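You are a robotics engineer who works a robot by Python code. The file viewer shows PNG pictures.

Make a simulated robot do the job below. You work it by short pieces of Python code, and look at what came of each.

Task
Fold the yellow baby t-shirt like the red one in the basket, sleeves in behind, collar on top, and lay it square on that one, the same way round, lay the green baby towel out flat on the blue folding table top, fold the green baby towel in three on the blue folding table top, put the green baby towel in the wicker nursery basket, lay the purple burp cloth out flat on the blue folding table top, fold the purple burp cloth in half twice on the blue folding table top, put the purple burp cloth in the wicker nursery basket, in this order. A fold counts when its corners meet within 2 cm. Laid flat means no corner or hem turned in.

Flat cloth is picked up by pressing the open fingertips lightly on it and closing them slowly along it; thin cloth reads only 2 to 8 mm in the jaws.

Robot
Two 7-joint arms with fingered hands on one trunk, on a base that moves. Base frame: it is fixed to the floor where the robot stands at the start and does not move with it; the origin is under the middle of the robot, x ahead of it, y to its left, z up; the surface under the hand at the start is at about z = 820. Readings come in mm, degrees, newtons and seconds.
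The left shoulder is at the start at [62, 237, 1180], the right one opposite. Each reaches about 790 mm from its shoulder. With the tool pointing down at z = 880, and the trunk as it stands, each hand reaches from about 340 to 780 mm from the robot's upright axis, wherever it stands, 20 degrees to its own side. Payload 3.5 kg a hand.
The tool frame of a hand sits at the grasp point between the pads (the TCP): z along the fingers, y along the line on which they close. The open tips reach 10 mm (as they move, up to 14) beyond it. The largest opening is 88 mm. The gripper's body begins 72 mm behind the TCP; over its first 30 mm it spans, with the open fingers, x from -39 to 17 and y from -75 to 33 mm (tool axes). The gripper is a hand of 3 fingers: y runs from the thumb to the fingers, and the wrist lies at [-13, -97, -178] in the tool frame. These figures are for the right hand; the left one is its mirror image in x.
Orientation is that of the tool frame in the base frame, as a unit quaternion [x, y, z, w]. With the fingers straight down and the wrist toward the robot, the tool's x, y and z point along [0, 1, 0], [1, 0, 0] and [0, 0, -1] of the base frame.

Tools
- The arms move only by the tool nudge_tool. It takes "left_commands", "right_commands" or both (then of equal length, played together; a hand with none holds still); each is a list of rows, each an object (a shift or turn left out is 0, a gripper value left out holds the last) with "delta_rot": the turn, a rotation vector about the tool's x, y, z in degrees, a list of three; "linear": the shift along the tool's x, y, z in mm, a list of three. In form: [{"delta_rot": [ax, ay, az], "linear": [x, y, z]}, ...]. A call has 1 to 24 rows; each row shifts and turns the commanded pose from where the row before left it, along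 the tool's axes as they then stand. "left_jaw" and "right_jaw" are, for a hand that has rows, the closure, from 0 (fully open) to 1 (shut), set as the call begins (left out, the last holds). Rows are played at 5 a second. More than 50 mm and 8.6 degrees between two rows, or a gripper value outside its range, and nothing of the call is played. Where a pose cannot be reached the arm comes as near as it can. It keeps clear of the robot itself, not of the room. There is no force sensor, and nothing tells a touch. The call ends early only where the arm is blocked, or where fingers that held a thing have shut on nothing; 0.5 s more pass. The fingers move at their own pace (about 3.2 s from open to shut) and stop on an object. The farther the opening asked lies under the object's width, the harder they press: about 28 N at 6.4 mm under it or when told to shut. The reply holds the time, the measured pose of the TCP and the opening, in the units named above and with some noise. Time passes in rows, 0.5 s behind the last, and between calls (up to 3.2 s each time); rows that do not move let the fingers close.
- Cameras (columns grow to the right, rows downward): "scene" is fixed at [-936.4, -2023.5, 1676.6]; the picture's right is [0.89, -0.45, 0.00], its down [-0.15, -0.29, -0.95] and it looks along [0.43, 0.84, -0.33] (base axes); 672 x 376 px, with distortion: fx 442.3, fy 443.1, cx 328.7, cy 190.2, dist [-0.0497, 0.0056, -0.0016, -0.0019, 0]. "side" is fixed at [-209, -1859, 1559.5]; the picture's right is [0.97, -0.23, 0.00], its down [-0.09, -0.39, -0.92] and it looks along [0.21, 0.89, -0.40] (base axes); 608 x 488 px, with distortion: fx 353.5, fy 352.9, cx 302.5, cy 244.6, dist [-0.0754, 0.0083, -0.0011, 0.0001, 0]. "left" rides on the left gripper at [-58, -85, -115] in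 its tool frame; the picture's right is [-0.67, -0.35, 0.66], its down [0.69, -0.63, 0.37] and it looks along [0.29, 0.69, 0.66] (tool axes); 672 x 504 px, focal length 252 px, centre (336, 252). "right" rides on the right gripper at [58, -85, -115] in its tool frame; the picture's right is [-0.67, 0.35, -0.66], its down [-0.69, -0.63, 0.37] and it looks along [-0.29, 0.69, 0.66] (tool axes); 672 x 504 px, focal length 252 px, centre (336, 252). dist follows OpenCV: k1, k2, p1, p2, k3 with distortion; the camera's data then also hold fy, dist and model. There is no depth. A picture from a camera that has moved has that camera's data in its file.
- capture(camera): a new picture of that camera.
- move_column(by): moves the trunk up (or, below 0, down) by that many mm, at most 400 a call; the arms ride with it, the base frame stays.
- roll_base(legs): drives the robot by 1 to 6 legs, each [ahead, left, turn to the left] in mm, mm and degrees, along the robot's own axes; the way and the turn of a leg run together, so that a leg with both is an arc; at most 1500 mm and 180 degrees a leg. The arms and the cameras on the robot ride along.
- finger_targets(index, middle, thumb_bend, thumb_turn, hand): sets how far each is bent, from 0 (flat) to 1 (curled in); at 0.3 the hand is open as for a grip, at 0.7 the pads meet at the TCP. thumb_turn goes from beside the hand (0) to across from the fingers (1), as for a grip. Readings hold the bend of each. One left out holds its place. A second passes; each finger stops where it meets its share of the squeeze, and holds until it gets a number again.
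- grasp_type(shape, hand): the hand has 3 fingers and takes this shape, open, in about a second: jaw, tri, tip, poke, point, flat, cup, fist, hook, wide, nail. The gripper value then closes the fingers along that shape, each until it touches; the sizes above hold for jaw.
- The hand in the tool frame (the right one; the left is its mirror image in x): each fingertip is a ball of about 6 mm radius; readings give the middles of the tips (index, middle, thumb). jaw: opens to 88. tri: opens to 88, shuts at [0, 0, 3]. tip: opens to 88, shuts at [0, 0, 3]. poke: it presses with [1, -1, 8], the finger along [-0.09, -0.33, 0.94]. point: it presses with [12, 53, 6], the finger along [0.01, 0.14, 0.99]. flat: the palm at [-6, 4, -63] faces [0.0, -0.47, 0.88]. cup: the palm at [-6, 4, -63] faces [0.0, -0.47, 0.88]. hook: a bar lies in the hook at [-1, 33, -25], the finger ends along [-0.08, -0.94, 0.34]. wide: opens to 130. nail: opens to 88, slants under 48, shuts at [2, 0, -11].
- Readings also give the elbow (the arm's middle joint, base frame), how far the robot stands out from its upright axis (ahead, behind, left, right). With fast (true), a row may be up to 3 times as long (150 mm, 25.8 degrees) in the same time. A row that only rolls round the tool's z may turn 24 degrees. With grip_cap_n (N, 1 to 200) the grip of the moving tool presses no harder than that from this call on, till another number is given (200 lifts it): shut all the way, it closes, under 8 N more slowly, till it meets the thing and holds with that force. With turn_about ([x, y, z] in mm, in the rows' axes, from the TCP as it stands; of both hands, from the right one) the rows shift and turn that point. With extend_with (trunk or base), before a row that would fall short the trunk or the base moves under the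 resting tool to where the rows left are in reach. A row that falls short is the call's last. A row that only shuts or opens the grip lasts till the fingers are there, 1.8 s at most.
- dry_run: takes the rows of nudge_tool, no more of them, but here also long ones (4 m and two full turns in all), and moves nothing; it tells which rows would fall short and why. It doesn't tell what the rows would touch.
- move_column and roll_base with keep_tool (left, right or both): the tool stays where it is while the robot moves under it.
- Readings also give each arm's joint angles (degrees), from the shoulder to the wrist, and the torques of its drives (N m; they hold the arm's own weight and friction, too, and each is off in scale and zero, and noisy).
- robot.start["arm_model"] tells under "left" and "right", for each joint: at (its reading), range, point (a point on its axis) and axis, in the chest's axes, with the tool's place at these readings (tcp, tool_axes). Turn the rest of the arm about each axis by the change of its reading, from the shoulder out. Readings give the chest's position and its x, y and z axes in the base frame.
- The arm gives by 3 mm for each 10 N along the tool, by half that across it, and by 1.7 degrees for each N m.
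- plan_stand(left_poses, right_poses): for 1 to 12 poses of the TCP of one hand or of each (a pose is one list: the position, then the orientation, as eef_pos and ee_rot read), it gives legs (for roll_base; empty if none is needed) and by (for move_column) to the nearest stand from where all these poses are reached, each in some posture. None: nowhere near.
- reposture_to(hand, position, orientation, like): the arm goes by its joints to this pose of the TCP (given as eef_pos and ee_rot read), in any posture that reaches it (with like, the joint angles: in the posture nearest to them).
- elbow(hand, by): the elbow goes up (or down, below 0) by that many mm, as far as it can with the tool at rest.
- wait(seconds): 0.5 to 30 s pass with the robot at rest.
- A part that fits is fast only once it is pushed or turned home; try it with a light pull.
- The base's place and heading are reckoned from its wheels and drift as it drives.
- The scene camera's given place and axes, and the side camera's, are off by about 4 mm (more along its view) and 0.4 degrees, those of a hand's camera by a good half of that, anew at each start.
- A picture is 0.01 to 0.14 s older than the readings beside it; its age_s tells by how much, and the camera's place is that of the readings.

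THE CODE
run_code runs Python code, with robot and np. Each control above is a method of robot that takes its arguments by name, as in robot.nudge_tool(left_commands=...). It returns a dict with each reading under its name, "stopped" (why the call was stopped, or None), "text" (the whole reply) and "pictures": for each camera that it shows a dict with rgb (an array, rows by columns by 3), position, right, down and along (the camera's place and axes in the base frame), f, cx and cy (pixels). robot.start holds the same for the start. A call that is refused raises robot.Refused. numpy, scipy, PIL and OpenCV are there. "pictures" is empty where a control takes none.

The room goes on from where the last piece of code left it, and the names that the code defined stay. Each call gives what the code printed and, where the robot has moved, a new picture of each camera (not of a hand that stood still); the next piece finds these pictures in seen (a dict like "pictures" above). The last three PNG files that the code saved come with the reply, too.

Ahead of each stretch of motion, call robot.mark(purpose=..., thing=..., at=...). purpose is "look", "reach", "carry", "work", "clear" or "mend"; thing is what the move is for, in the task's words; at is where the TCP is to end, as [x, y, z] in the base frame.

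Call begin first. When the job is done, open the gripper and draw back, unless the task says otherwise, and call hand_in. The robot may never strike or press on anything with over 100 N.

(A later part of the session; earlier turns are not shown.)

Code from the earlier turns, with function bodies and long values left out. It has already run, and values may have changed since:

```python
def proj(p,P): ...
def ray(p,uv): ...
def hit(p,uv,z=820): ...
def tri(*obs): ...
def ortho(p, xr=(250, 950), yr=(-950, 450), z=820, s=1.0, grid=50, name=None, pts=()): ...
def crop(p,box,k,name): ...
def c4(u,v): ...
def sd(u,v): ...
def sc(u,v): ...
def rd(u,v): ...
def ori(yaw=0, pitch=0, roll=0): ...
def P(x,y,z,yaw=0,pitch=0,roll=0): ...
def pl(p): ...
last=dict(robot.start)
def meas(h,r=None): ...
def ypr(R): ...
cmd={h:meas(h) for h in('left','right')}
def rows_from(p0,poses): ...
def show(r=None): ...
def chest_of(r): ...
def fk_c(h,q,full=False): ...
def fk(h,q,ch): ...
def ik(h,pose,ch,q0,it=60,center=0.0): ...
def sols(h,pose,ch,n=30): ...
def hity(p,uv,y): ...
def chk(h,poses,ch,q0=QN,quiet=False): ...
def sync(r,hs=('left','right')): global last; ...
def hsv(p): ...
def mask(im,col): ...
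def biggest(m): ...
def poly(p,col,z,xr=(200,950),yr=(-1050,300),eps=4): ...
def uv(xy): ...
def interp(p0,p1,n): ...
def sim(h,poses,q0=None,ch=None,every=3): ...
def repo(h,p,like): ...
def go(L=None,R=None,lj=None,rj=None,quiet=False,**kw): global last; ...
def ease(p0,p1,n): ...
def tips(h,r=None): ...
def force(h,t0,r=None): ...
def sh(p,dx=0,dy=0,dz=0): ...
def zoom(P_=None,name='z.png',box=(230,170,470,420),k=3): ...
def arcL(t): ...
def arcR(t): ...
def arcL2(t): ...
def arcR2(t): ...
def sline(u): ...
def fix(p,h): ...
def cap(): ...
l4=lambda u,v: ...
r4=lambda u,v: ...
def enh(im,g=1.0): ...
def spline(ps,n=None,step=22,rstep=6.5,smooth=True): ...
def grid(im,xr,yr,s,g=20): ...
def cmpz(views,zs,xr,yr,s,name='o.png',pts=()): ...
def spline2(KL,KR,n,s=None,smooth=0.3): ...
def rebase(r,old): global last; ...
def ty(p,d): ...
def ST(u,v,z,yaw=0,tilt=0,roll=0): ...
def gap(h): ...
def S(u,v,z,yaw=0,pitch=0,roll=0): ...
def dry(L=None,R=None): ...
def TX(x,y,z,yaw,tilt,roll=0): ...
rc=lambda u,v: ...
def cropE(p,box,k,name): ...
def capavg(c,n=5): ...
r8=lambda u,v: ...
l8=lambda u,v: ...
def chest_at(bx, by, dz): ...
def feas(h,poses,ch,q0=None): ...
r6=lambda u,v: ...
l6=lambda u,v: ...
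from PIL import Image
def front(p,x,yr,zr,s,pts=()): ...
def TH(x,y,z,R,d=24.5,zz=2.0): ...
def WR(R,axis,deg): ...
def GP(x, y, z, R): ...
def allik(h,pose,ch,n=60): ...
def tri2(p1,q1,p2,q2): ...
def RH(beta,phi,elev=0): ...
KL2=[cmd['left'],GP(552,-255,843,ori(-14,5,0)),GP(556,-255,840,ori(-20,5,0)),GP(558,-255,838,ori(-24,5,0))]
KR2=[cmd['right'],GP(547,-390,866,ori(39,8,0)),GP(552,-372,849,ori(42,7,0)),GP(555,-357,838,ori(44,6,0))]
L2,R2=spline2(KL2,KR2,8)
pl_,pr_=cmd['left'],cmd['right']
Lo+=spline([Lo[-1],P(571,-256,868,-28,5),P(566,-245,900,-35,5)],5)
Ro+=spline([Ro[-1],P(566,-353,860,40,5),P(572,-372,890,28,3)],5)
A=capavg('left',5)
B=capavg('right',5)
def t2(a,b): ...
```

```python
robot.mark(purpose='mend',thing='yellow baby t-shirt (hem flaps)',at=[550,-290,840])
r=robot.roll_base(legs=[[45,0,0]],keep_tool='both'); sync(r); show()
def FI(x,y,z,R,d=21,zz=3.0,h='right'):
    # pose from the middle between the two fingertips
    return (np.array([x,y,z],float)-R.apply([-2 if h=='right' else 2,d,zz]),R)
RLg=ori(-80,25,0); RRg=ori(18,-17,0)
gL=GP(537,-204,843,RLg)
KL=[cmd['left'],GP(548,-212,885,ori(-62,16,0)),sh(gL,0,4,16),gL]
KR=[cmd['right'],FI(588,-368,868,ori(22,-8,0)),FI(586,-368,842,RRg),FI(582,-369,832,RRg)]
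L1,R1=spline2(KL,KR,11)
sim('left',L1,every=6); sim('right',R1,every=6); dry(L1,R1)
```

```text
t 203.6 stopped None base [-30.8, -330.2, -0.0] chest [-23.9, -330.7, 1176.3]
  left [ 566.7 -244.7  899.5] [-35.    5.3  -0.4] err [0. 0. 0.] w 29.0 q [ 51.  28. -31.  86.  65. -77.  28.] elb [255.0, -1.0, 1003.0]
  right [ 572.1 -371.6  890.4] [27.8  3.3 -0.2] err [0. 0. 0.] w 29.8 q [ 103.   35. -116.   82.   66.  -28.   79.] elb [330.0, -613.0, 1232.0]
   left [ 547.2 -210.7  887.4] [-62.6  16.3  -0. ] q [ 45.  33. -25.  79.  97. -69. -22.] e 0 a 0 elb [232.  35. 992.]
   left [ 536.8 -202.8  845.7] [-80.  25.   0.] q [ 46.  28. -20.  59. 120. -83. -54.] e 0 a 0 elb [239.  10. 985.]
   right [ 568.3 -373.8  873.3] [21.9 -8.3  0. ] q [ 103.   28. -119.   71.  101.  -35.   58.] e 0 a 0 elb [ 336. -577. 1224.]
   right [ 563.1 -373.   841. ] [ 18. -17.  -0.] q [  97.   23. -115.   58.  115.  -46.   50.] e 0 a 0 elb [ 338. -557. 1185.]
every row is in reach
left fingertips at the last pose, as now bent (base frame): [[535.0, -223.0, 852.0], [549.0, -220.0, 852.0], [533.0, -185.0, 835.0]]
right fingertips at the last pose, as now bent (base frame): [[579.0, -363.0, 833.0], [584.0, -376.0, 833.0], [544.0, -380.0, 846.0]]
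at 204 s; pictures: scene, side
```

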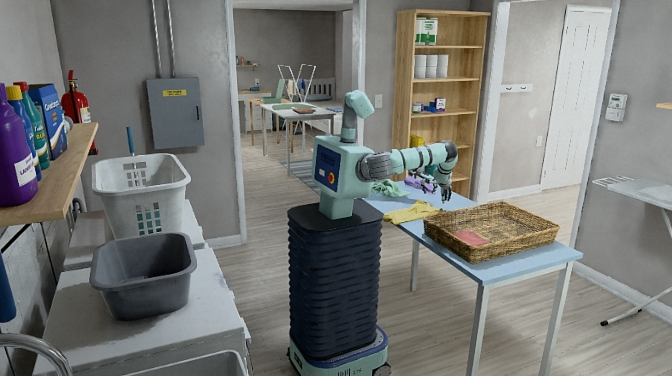

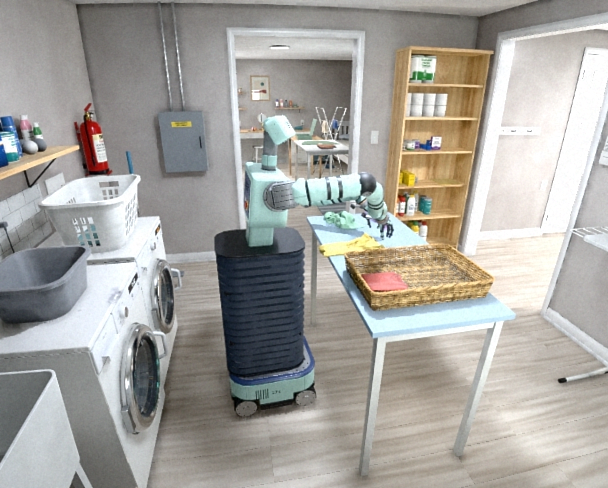

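```python
go(L1,R1,lj=0.64,rj=0.64)
print(tips('left').round(1),tips('right').round(1))
A=capavg('left',5); B=capavg('right',5)
cropE(A,(280,200,460,380),6,'a.png'); cropE(B,(230,210,410,390),6,'b.png')
```

```text
t 206.8 stopped None base [-30.9, -330.2, -0.0] chest [-24.3, -330.2, 1176.2]
  left [ 536.9 -202.   846. ] [-80.1  24.9  -0.1] err [0.1 0.8 0.3] w 31.8 q [ 45.  28. -19.  60. 120. -84. -53.] elb [235.0, 9.0, 985.0]
  right [ 563.4 -373.1  841.5] [ 18.  -16.9  -0. ] err [ 0.3 -0.1  0.5] w 32.5 q [  98.   23. -115.   59.  114.  -46.   51.] elb [336.0, -560.0, 1189.0]
[[ 536.  -223.   852.6]
 [ 549.1 -221.4  851.6]
 [ 533.  -182.1  835. ]] [[ 581.4 -362.   831.7]
 [ 585.1 -375.8  831.8]
 [ 541.3 -379.7  846.2]]
at 207 s; pictures: scene, right, left, side, a.png, b.png
```

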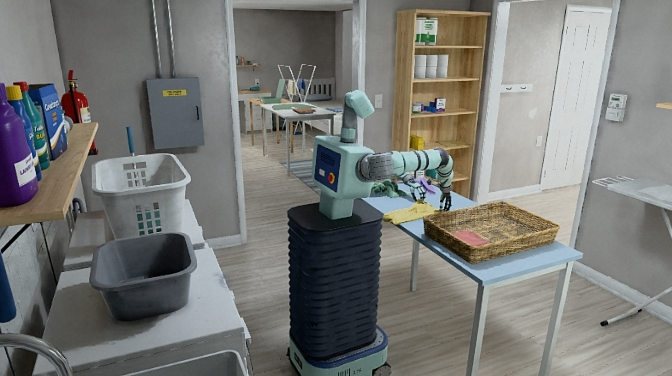

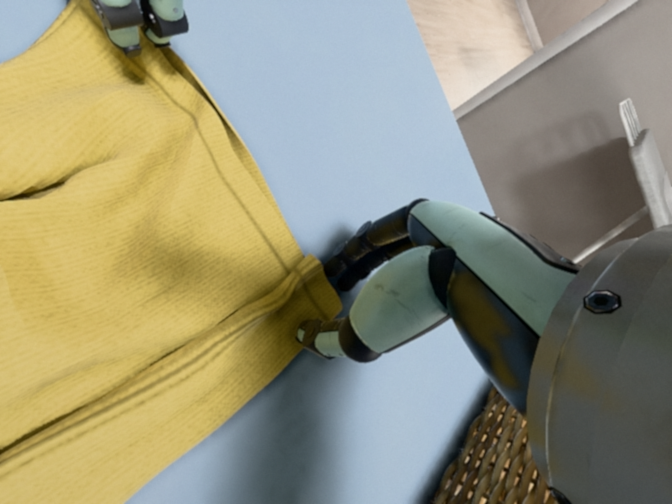

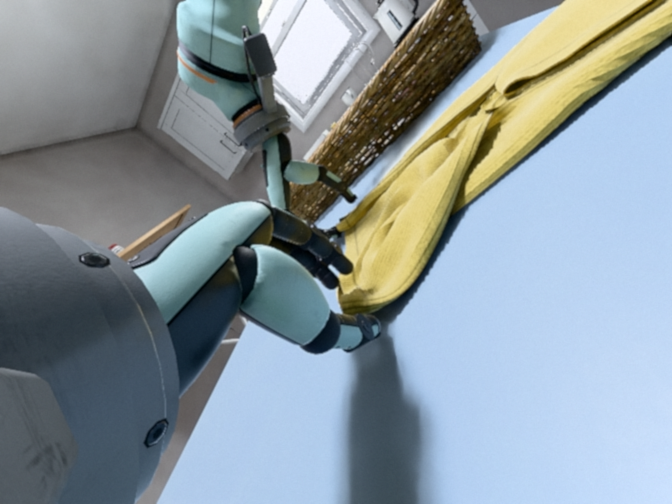

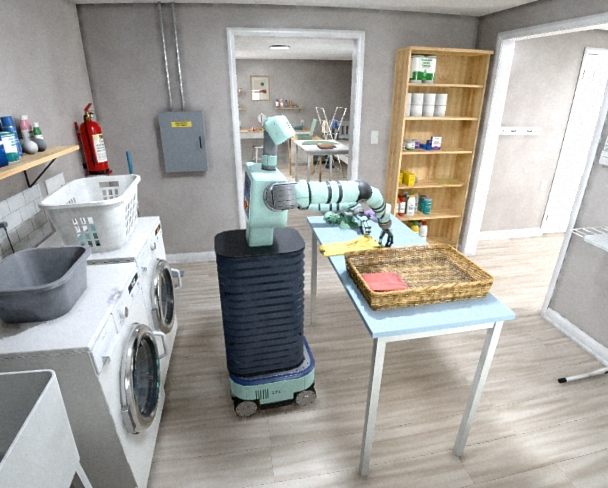

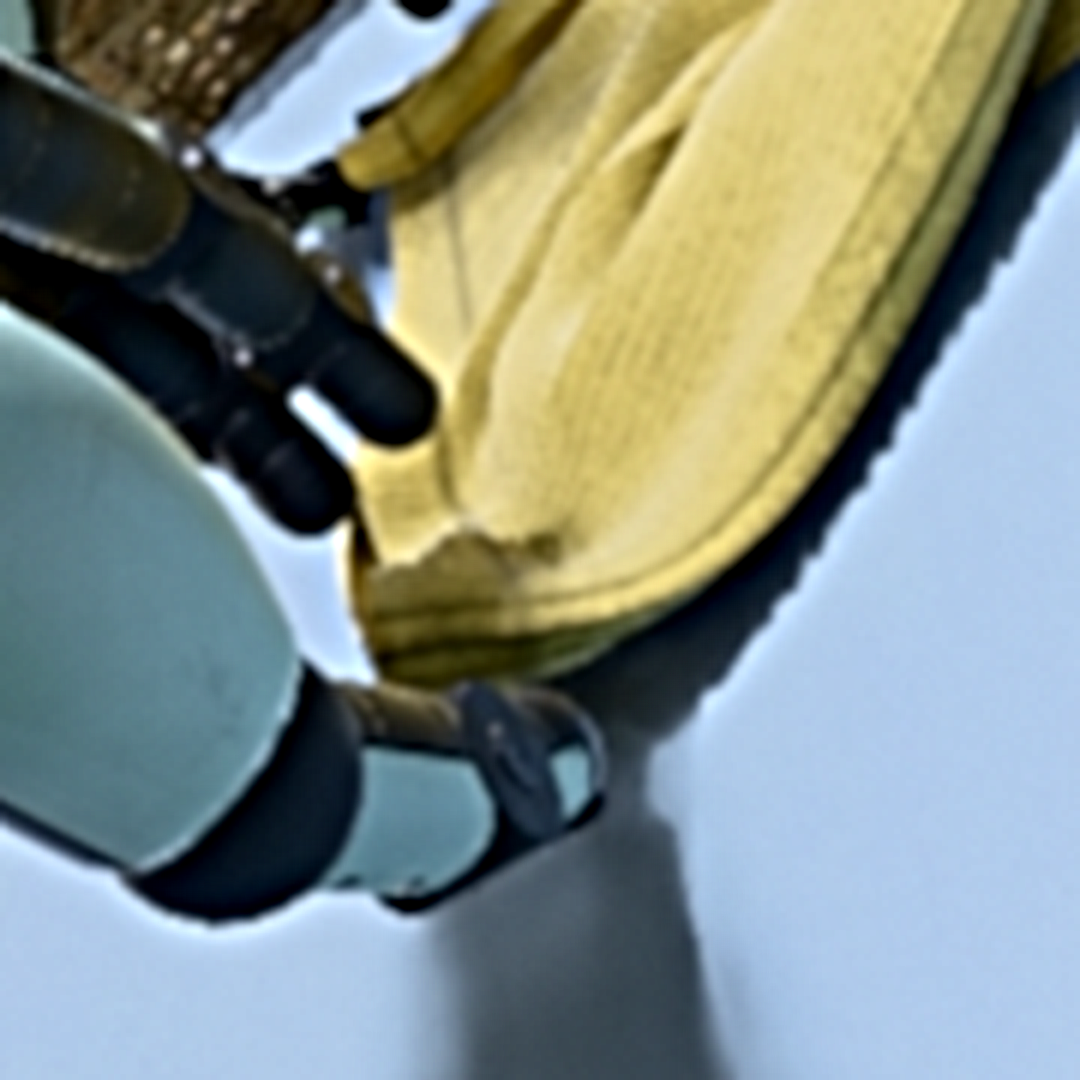

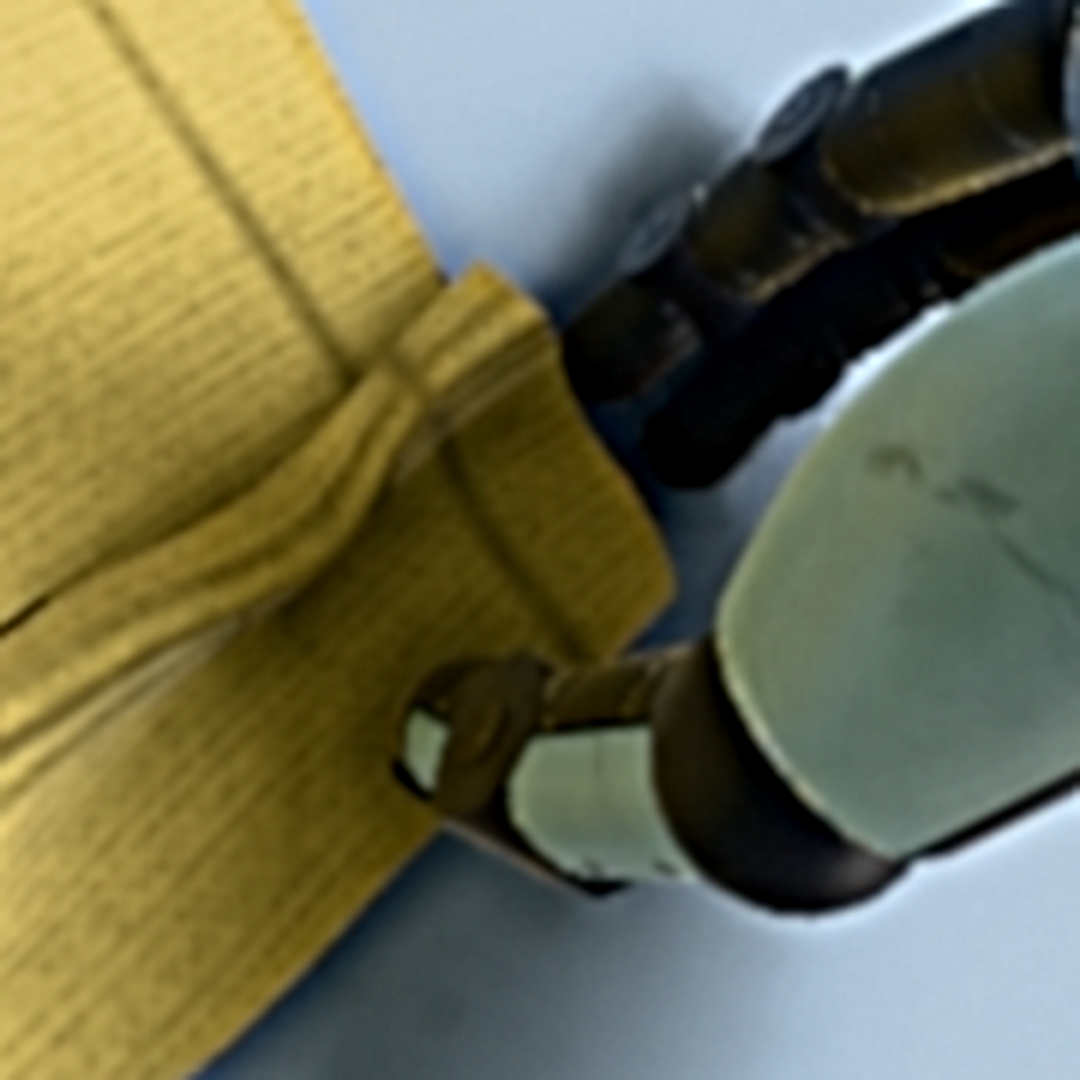

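```python
gL=GP(535.5,-204,841.5,RLg)
R1=[FI(577,-368.5,831.3,RRg,22),FI(572,-369,831.3,RRg,22),FI(567,-370,832,RRg,22)]
go(interp(cmd['left'],gL,3),R1,quiet=True)
gR=FI(563,-370.5,836,RRg,5)
go([gL]*7,interp(cmd['right'],gR,6)+[gR],lj=1.0,rj=1.0)
print(gap('left'),gap('right'),tips('right').round(1))
A=capavg('left',5); B=capavg('right',5)
cropE(A,(280,170,460,350),6,'a.png'); cropE(B,(230,210,410,390),6,'b.png')
```

```text
t 209.7 stopped None base [-30.9, -330.2, -0.0] chest [-24.3, -330.2, 1176.2]
  left [ 535.3 -202.1  844.2] [-80.1  24.9  -0.1] err [ 0.   0.7 -0. ] w 0.0 q [ 45.  28. -19.  60. 120. -83. -53.] elb [234.0, 10.0, 983.0]
  right [ 559.2 -370.2  840.8] [ 18.  -16.9  -0. ] err [ 0.5 -0.4  0.5] w 0.0 q [  98.   23. -115.   60.  113.  -46.   52.] elb [336.0, -560.0, 1190.0]
8.8 9.6 [[ 556.4 -365.   838.2]
 [ 561.5 -379.8  837. ]
 [ 549.6 -374.5  839.1]]
at 210 s; pictures: scene, right, left, side, a.png, b.png
```

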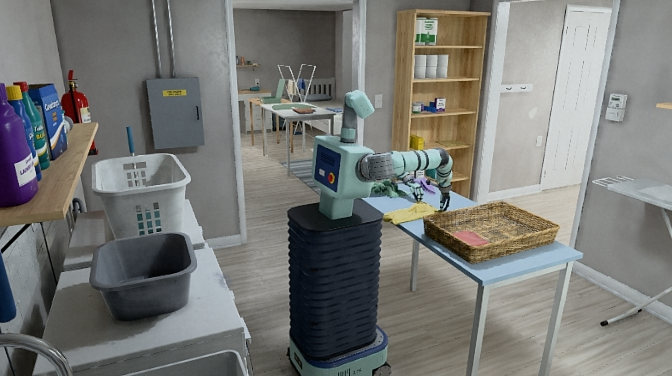

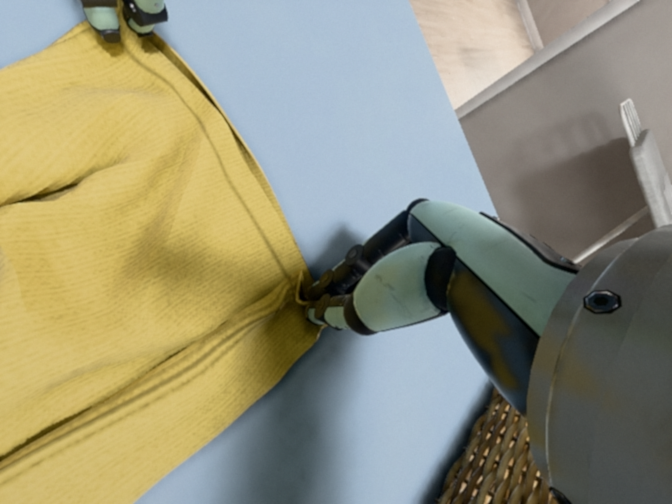

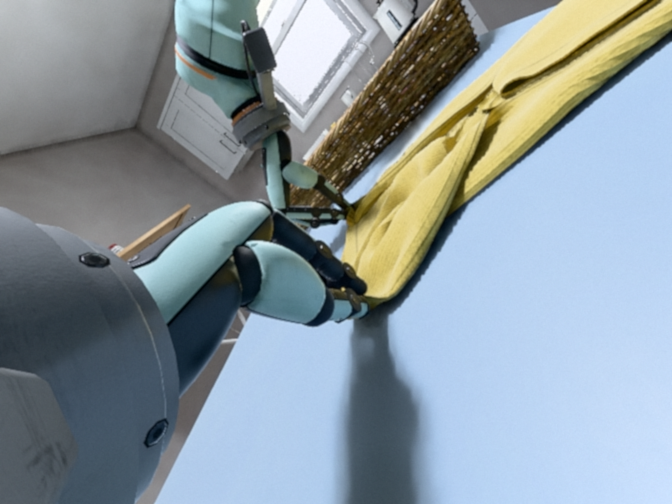

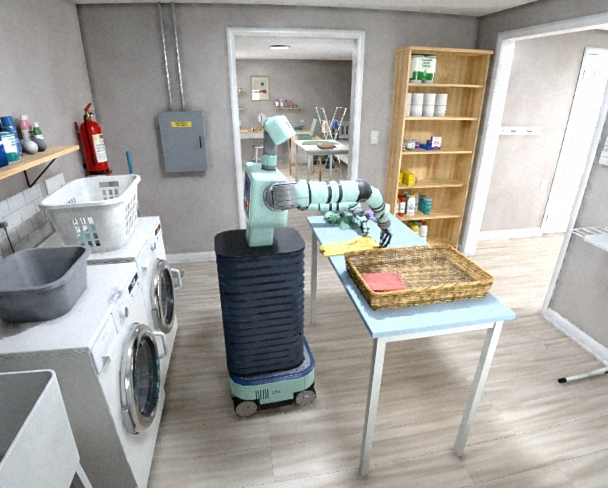

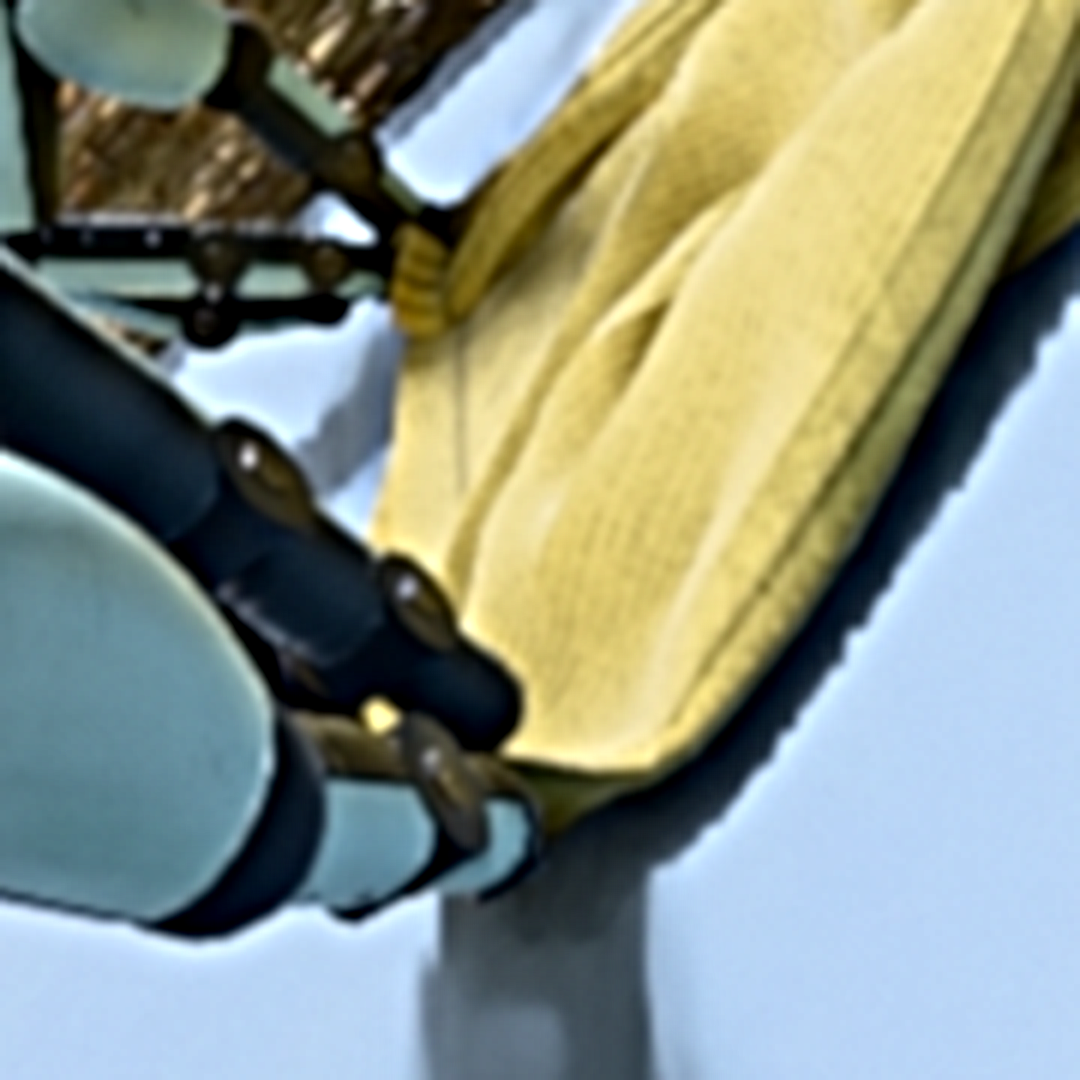

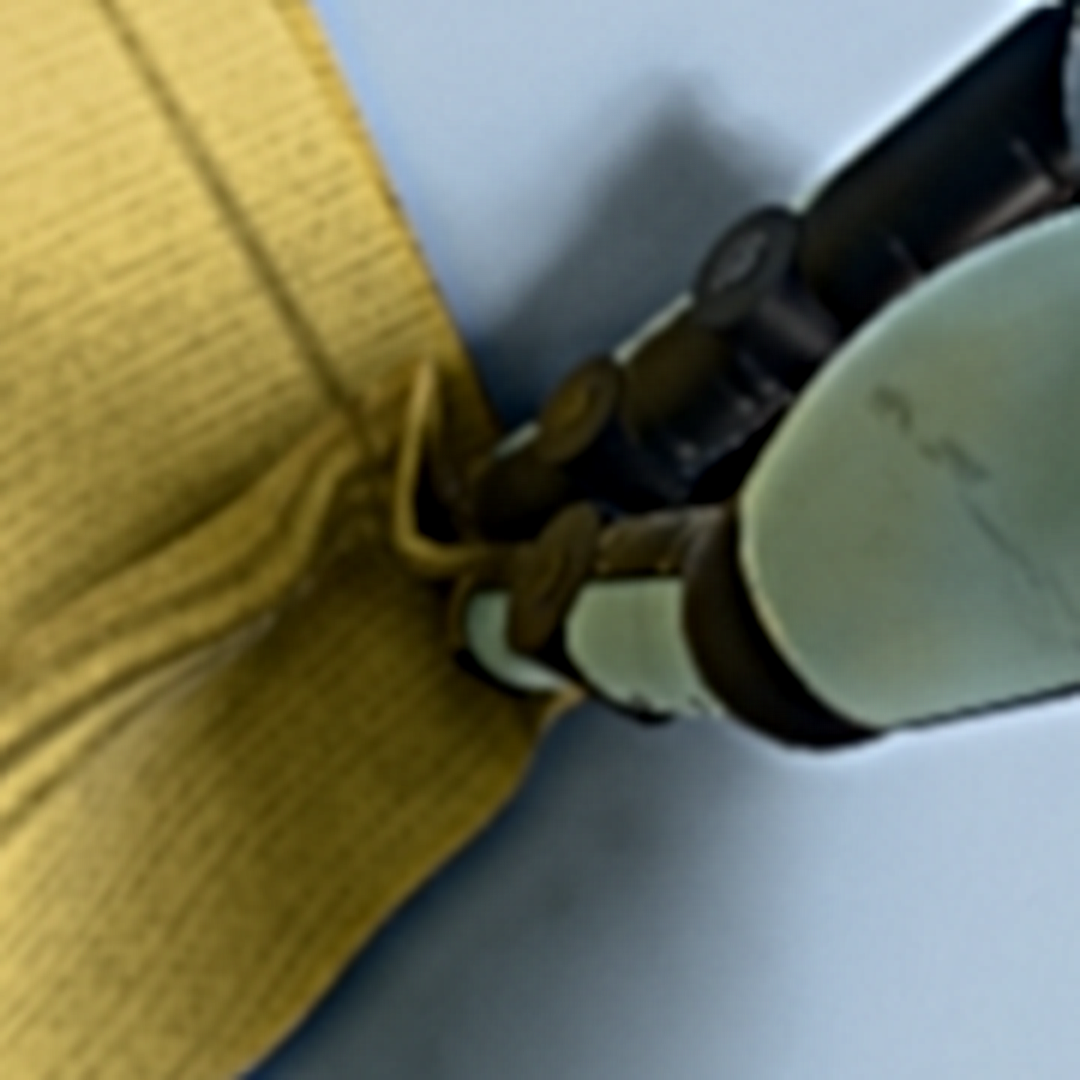

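```python
KL=[cmd['left'],GP(540,-212,861,ori(-78,18,0)),GP(548,-238,874,ori(-72,8,0)),GP(554,-270,862,ori(-62,2,0)),GP(558,-294,840,ori(-52,0,0))]
pr_=cmd['right']; pe=GP(560,-373,838,ori(24,-2,0))
KR=[pr_]+interp(pr_,pe,4)
L1,R1=spline2(KL,KR,13)
dry(L1,R1)
robot.mark(purpose='mend',thing='yellow baby t-shirt (left hem flap)',at=[558,-294,843])
go(L1,R1)
print(gap('left'),gap('right'))
A=capavg('left',5); B=capavg('right',5)
Image.fromarray(A['rgb']).resize((1344,1008),Image.LANCZOS).save('l.png')
Image.fromarray(np.hstack([grid(enh(ortho(p,(380,620),(-420,-200),830,3,0)),(380,620),(-420,-200),3) for p in (A,B)])).save('o.png')
```

```text
every row is in reach
left fingertips at the last pose, as now bent (base frame): [[552.0, -295.0, 841.0], [569.0, -290.0, 837.0], [561.0, -292.0, 842.0]]
right fingertips at the last pose, as now bent (base frame): [[558.0, -368.0, 839.0], [561.0, -383.0, 839.0], [559.0, -375.0, 841.0]]
t 214.4 stopped None base [-30.9, -330.2, -0.0] chest [-24.1, -330.8, 1175.9]
  left [ 557.7 -294.1  843.5] [-52.1   0.1  -0. ] err [-0.3 -0.1  0.5] w 0.0 q [ 56.  23. -40.  70.  75. -70.   6.] elb [274.0, -38.0, 1013.0]
  right [ 560.7 -373.4  841.6] [23.8 -2.3 -0. ] err [ 0.6 -0.4  0.6] w 0.0 q [ 101.   29. -121.   76.   73.  -28.   79.] elb [335.0, -588.0, 1210.0]
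0.2 1.9
at 214 s; pictures: scene, right, left, side, l.png, o.png
```

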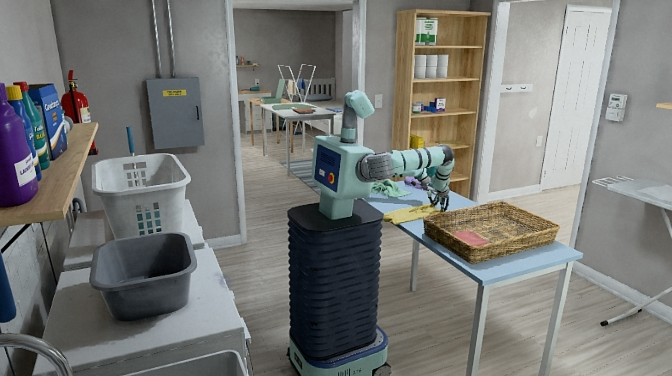

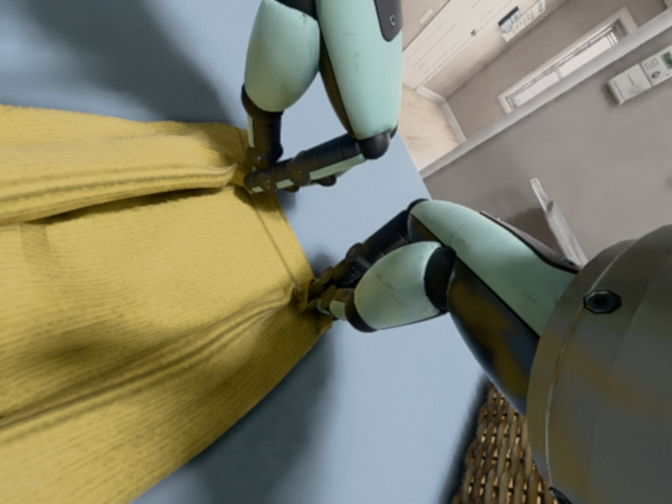

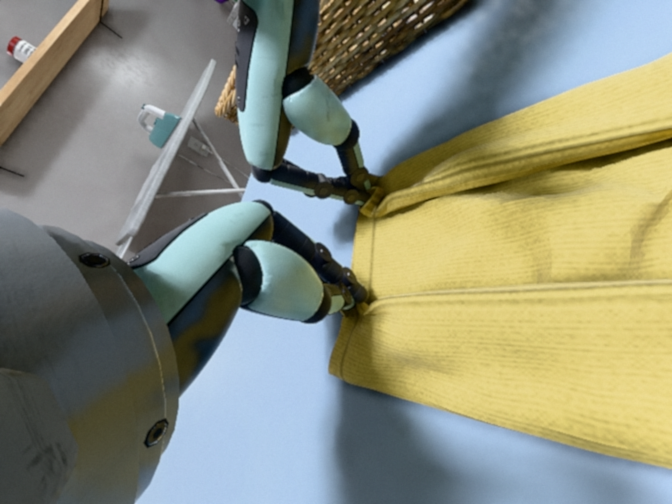

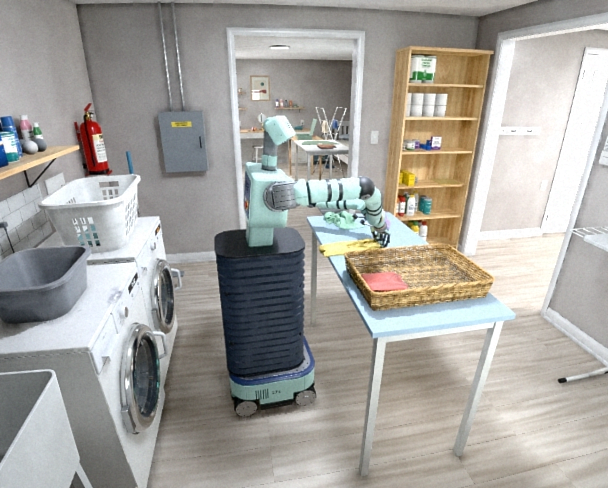

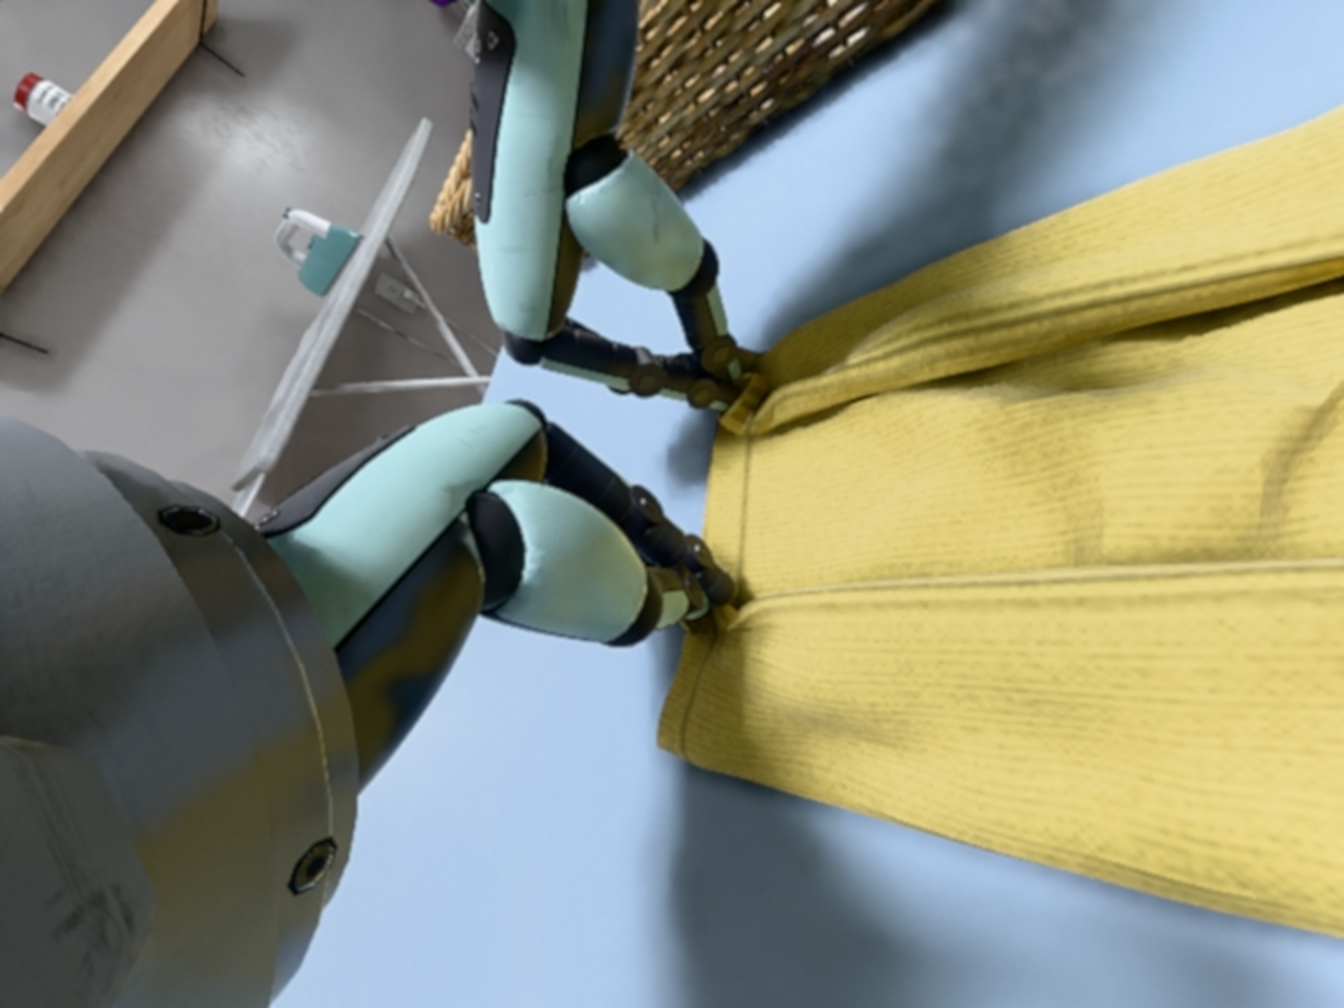

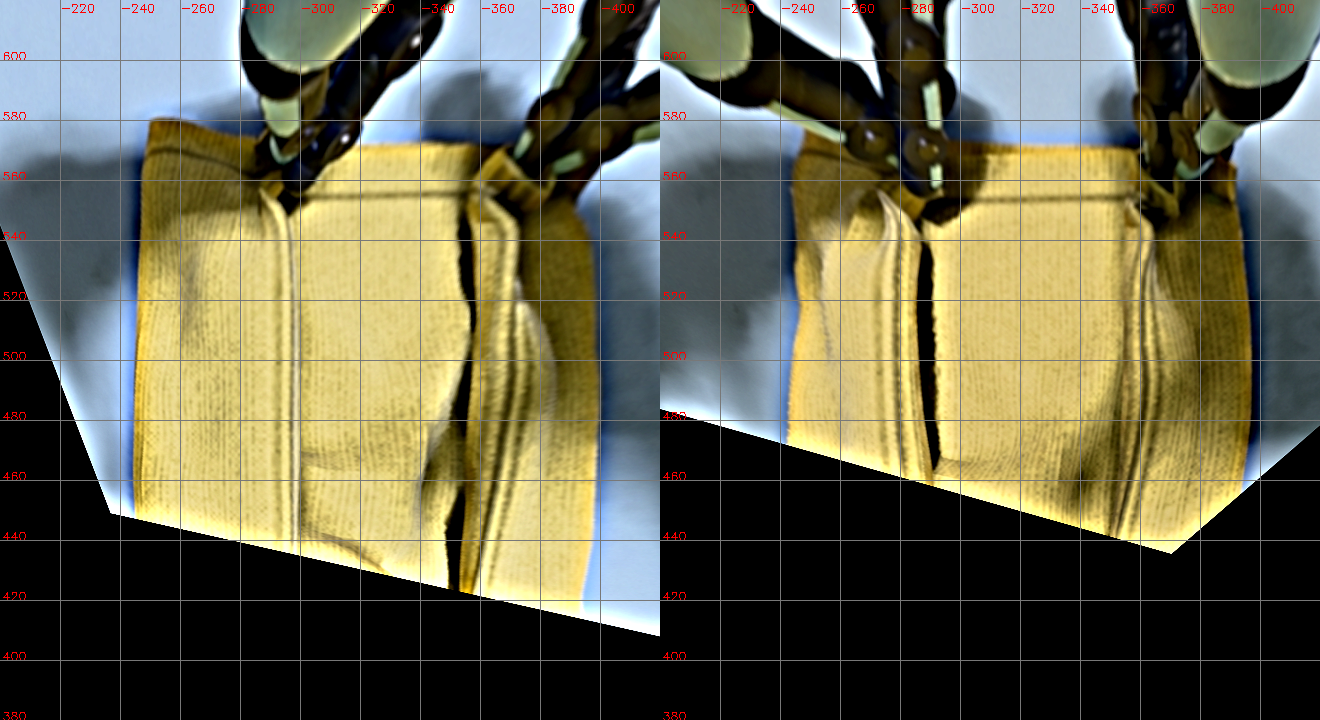

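```python
cropE(A,(320,150,420,330),6,'a.png'); cropE(B,(230,240,380,370),7,'b.png')
print(last['left_fingertips'],last['right_fingertips'],last['left_bend'],last['right_bend'])
```

```text
[[-5.4, -3.1, 2.2], [11.3, 3.5, 5.9], [2.8, 0.0, 1.3]] [[5.3, 0.2, 2.9], [-9.7, -1.6, 2.9], [-0.8, -2.6, 2.0]] [0.72, 0.68, 0.7, 1.0] [0.71, 0.72, 0.73, 1.0]
at 214 s; pictures: a.png, b.png
```

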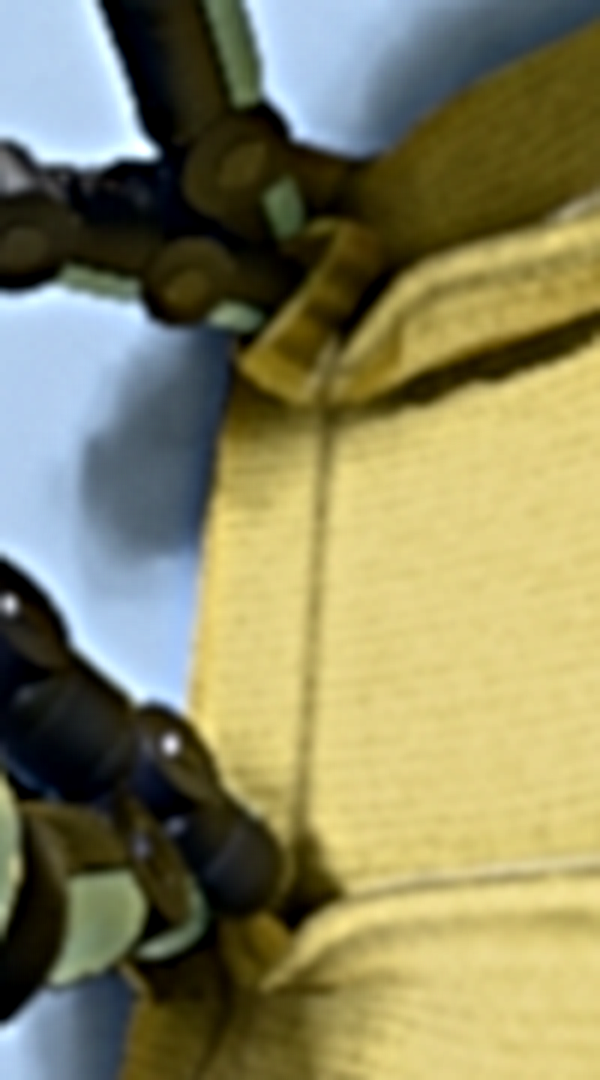

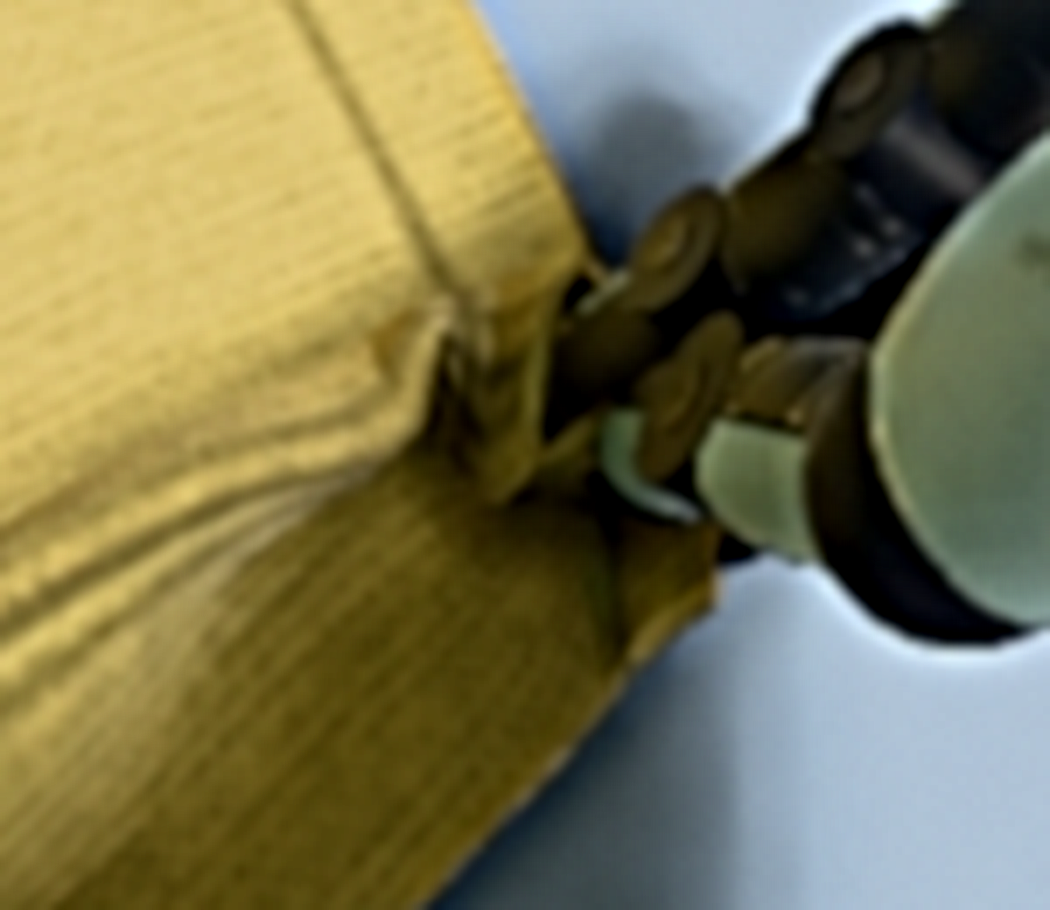

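```python
pl_=GP(559,-303,840,ori(-42,0,0)); pr_=GP(561,-373,839,ori(16,-2,0))
go(ease(cmd['left'],pl_,3),ease(cmd['right'],pr_,3),quiet=True)
print(gap('left'),gap('right'))
# open with the thumb standing still, then rise and go to the left fold
Lo=interp(pl_,sh(ty(pl_,6),0,0,3),5)
Lo+=spline([Lo[-1],P(566,-300,866,-38,-2),P(572,-266,878,-22,-10)],6)
go(Lo,None,lj=0.68)
print(gap('right'))
A=capavg('left',5); B=capavg('right',5)
Image.fromarray(A['rgb']).resize((1344,1008),Image.LANCZOS).save('l.png')
Image.fromarray(B['rgb']).resize((1344,1008),Image.LANCZOS).save('r.png')
Image.fromarray(np.hstack([grid(enh(ortho(p,(440,620),(-420,-200),832,3,0)),(440,620),(-420,-200),3) for p in (A,B)])).save('o.png')
```

```text
-4.0 2.4
t 218.0 stopped None base [-30.9, -330.2, -0.0] chest [-24.0, -330.9, 1175.9]
  left [ 571.8 -266.3  877.9] [-22.1 -10.    0.1] err [-0.2 -0.3 -0.1] w 30.5 q [ 62.  22. -40.  70.  68. -90.  48.] elb [292.0, -50.0, 1038.0]
  right [ 561.7 -374.2  842.9] [16. -2.  0.] err [ 0.6 -1.2  0.9] w 0.0 q [ 100.   29. -119.   77.   71.  -35.   91.] elb [335.0, -585.0, 1209.0]
2.4
at 218 s; pictures: scene, right, left, side, l.png, r.png, o.png
```

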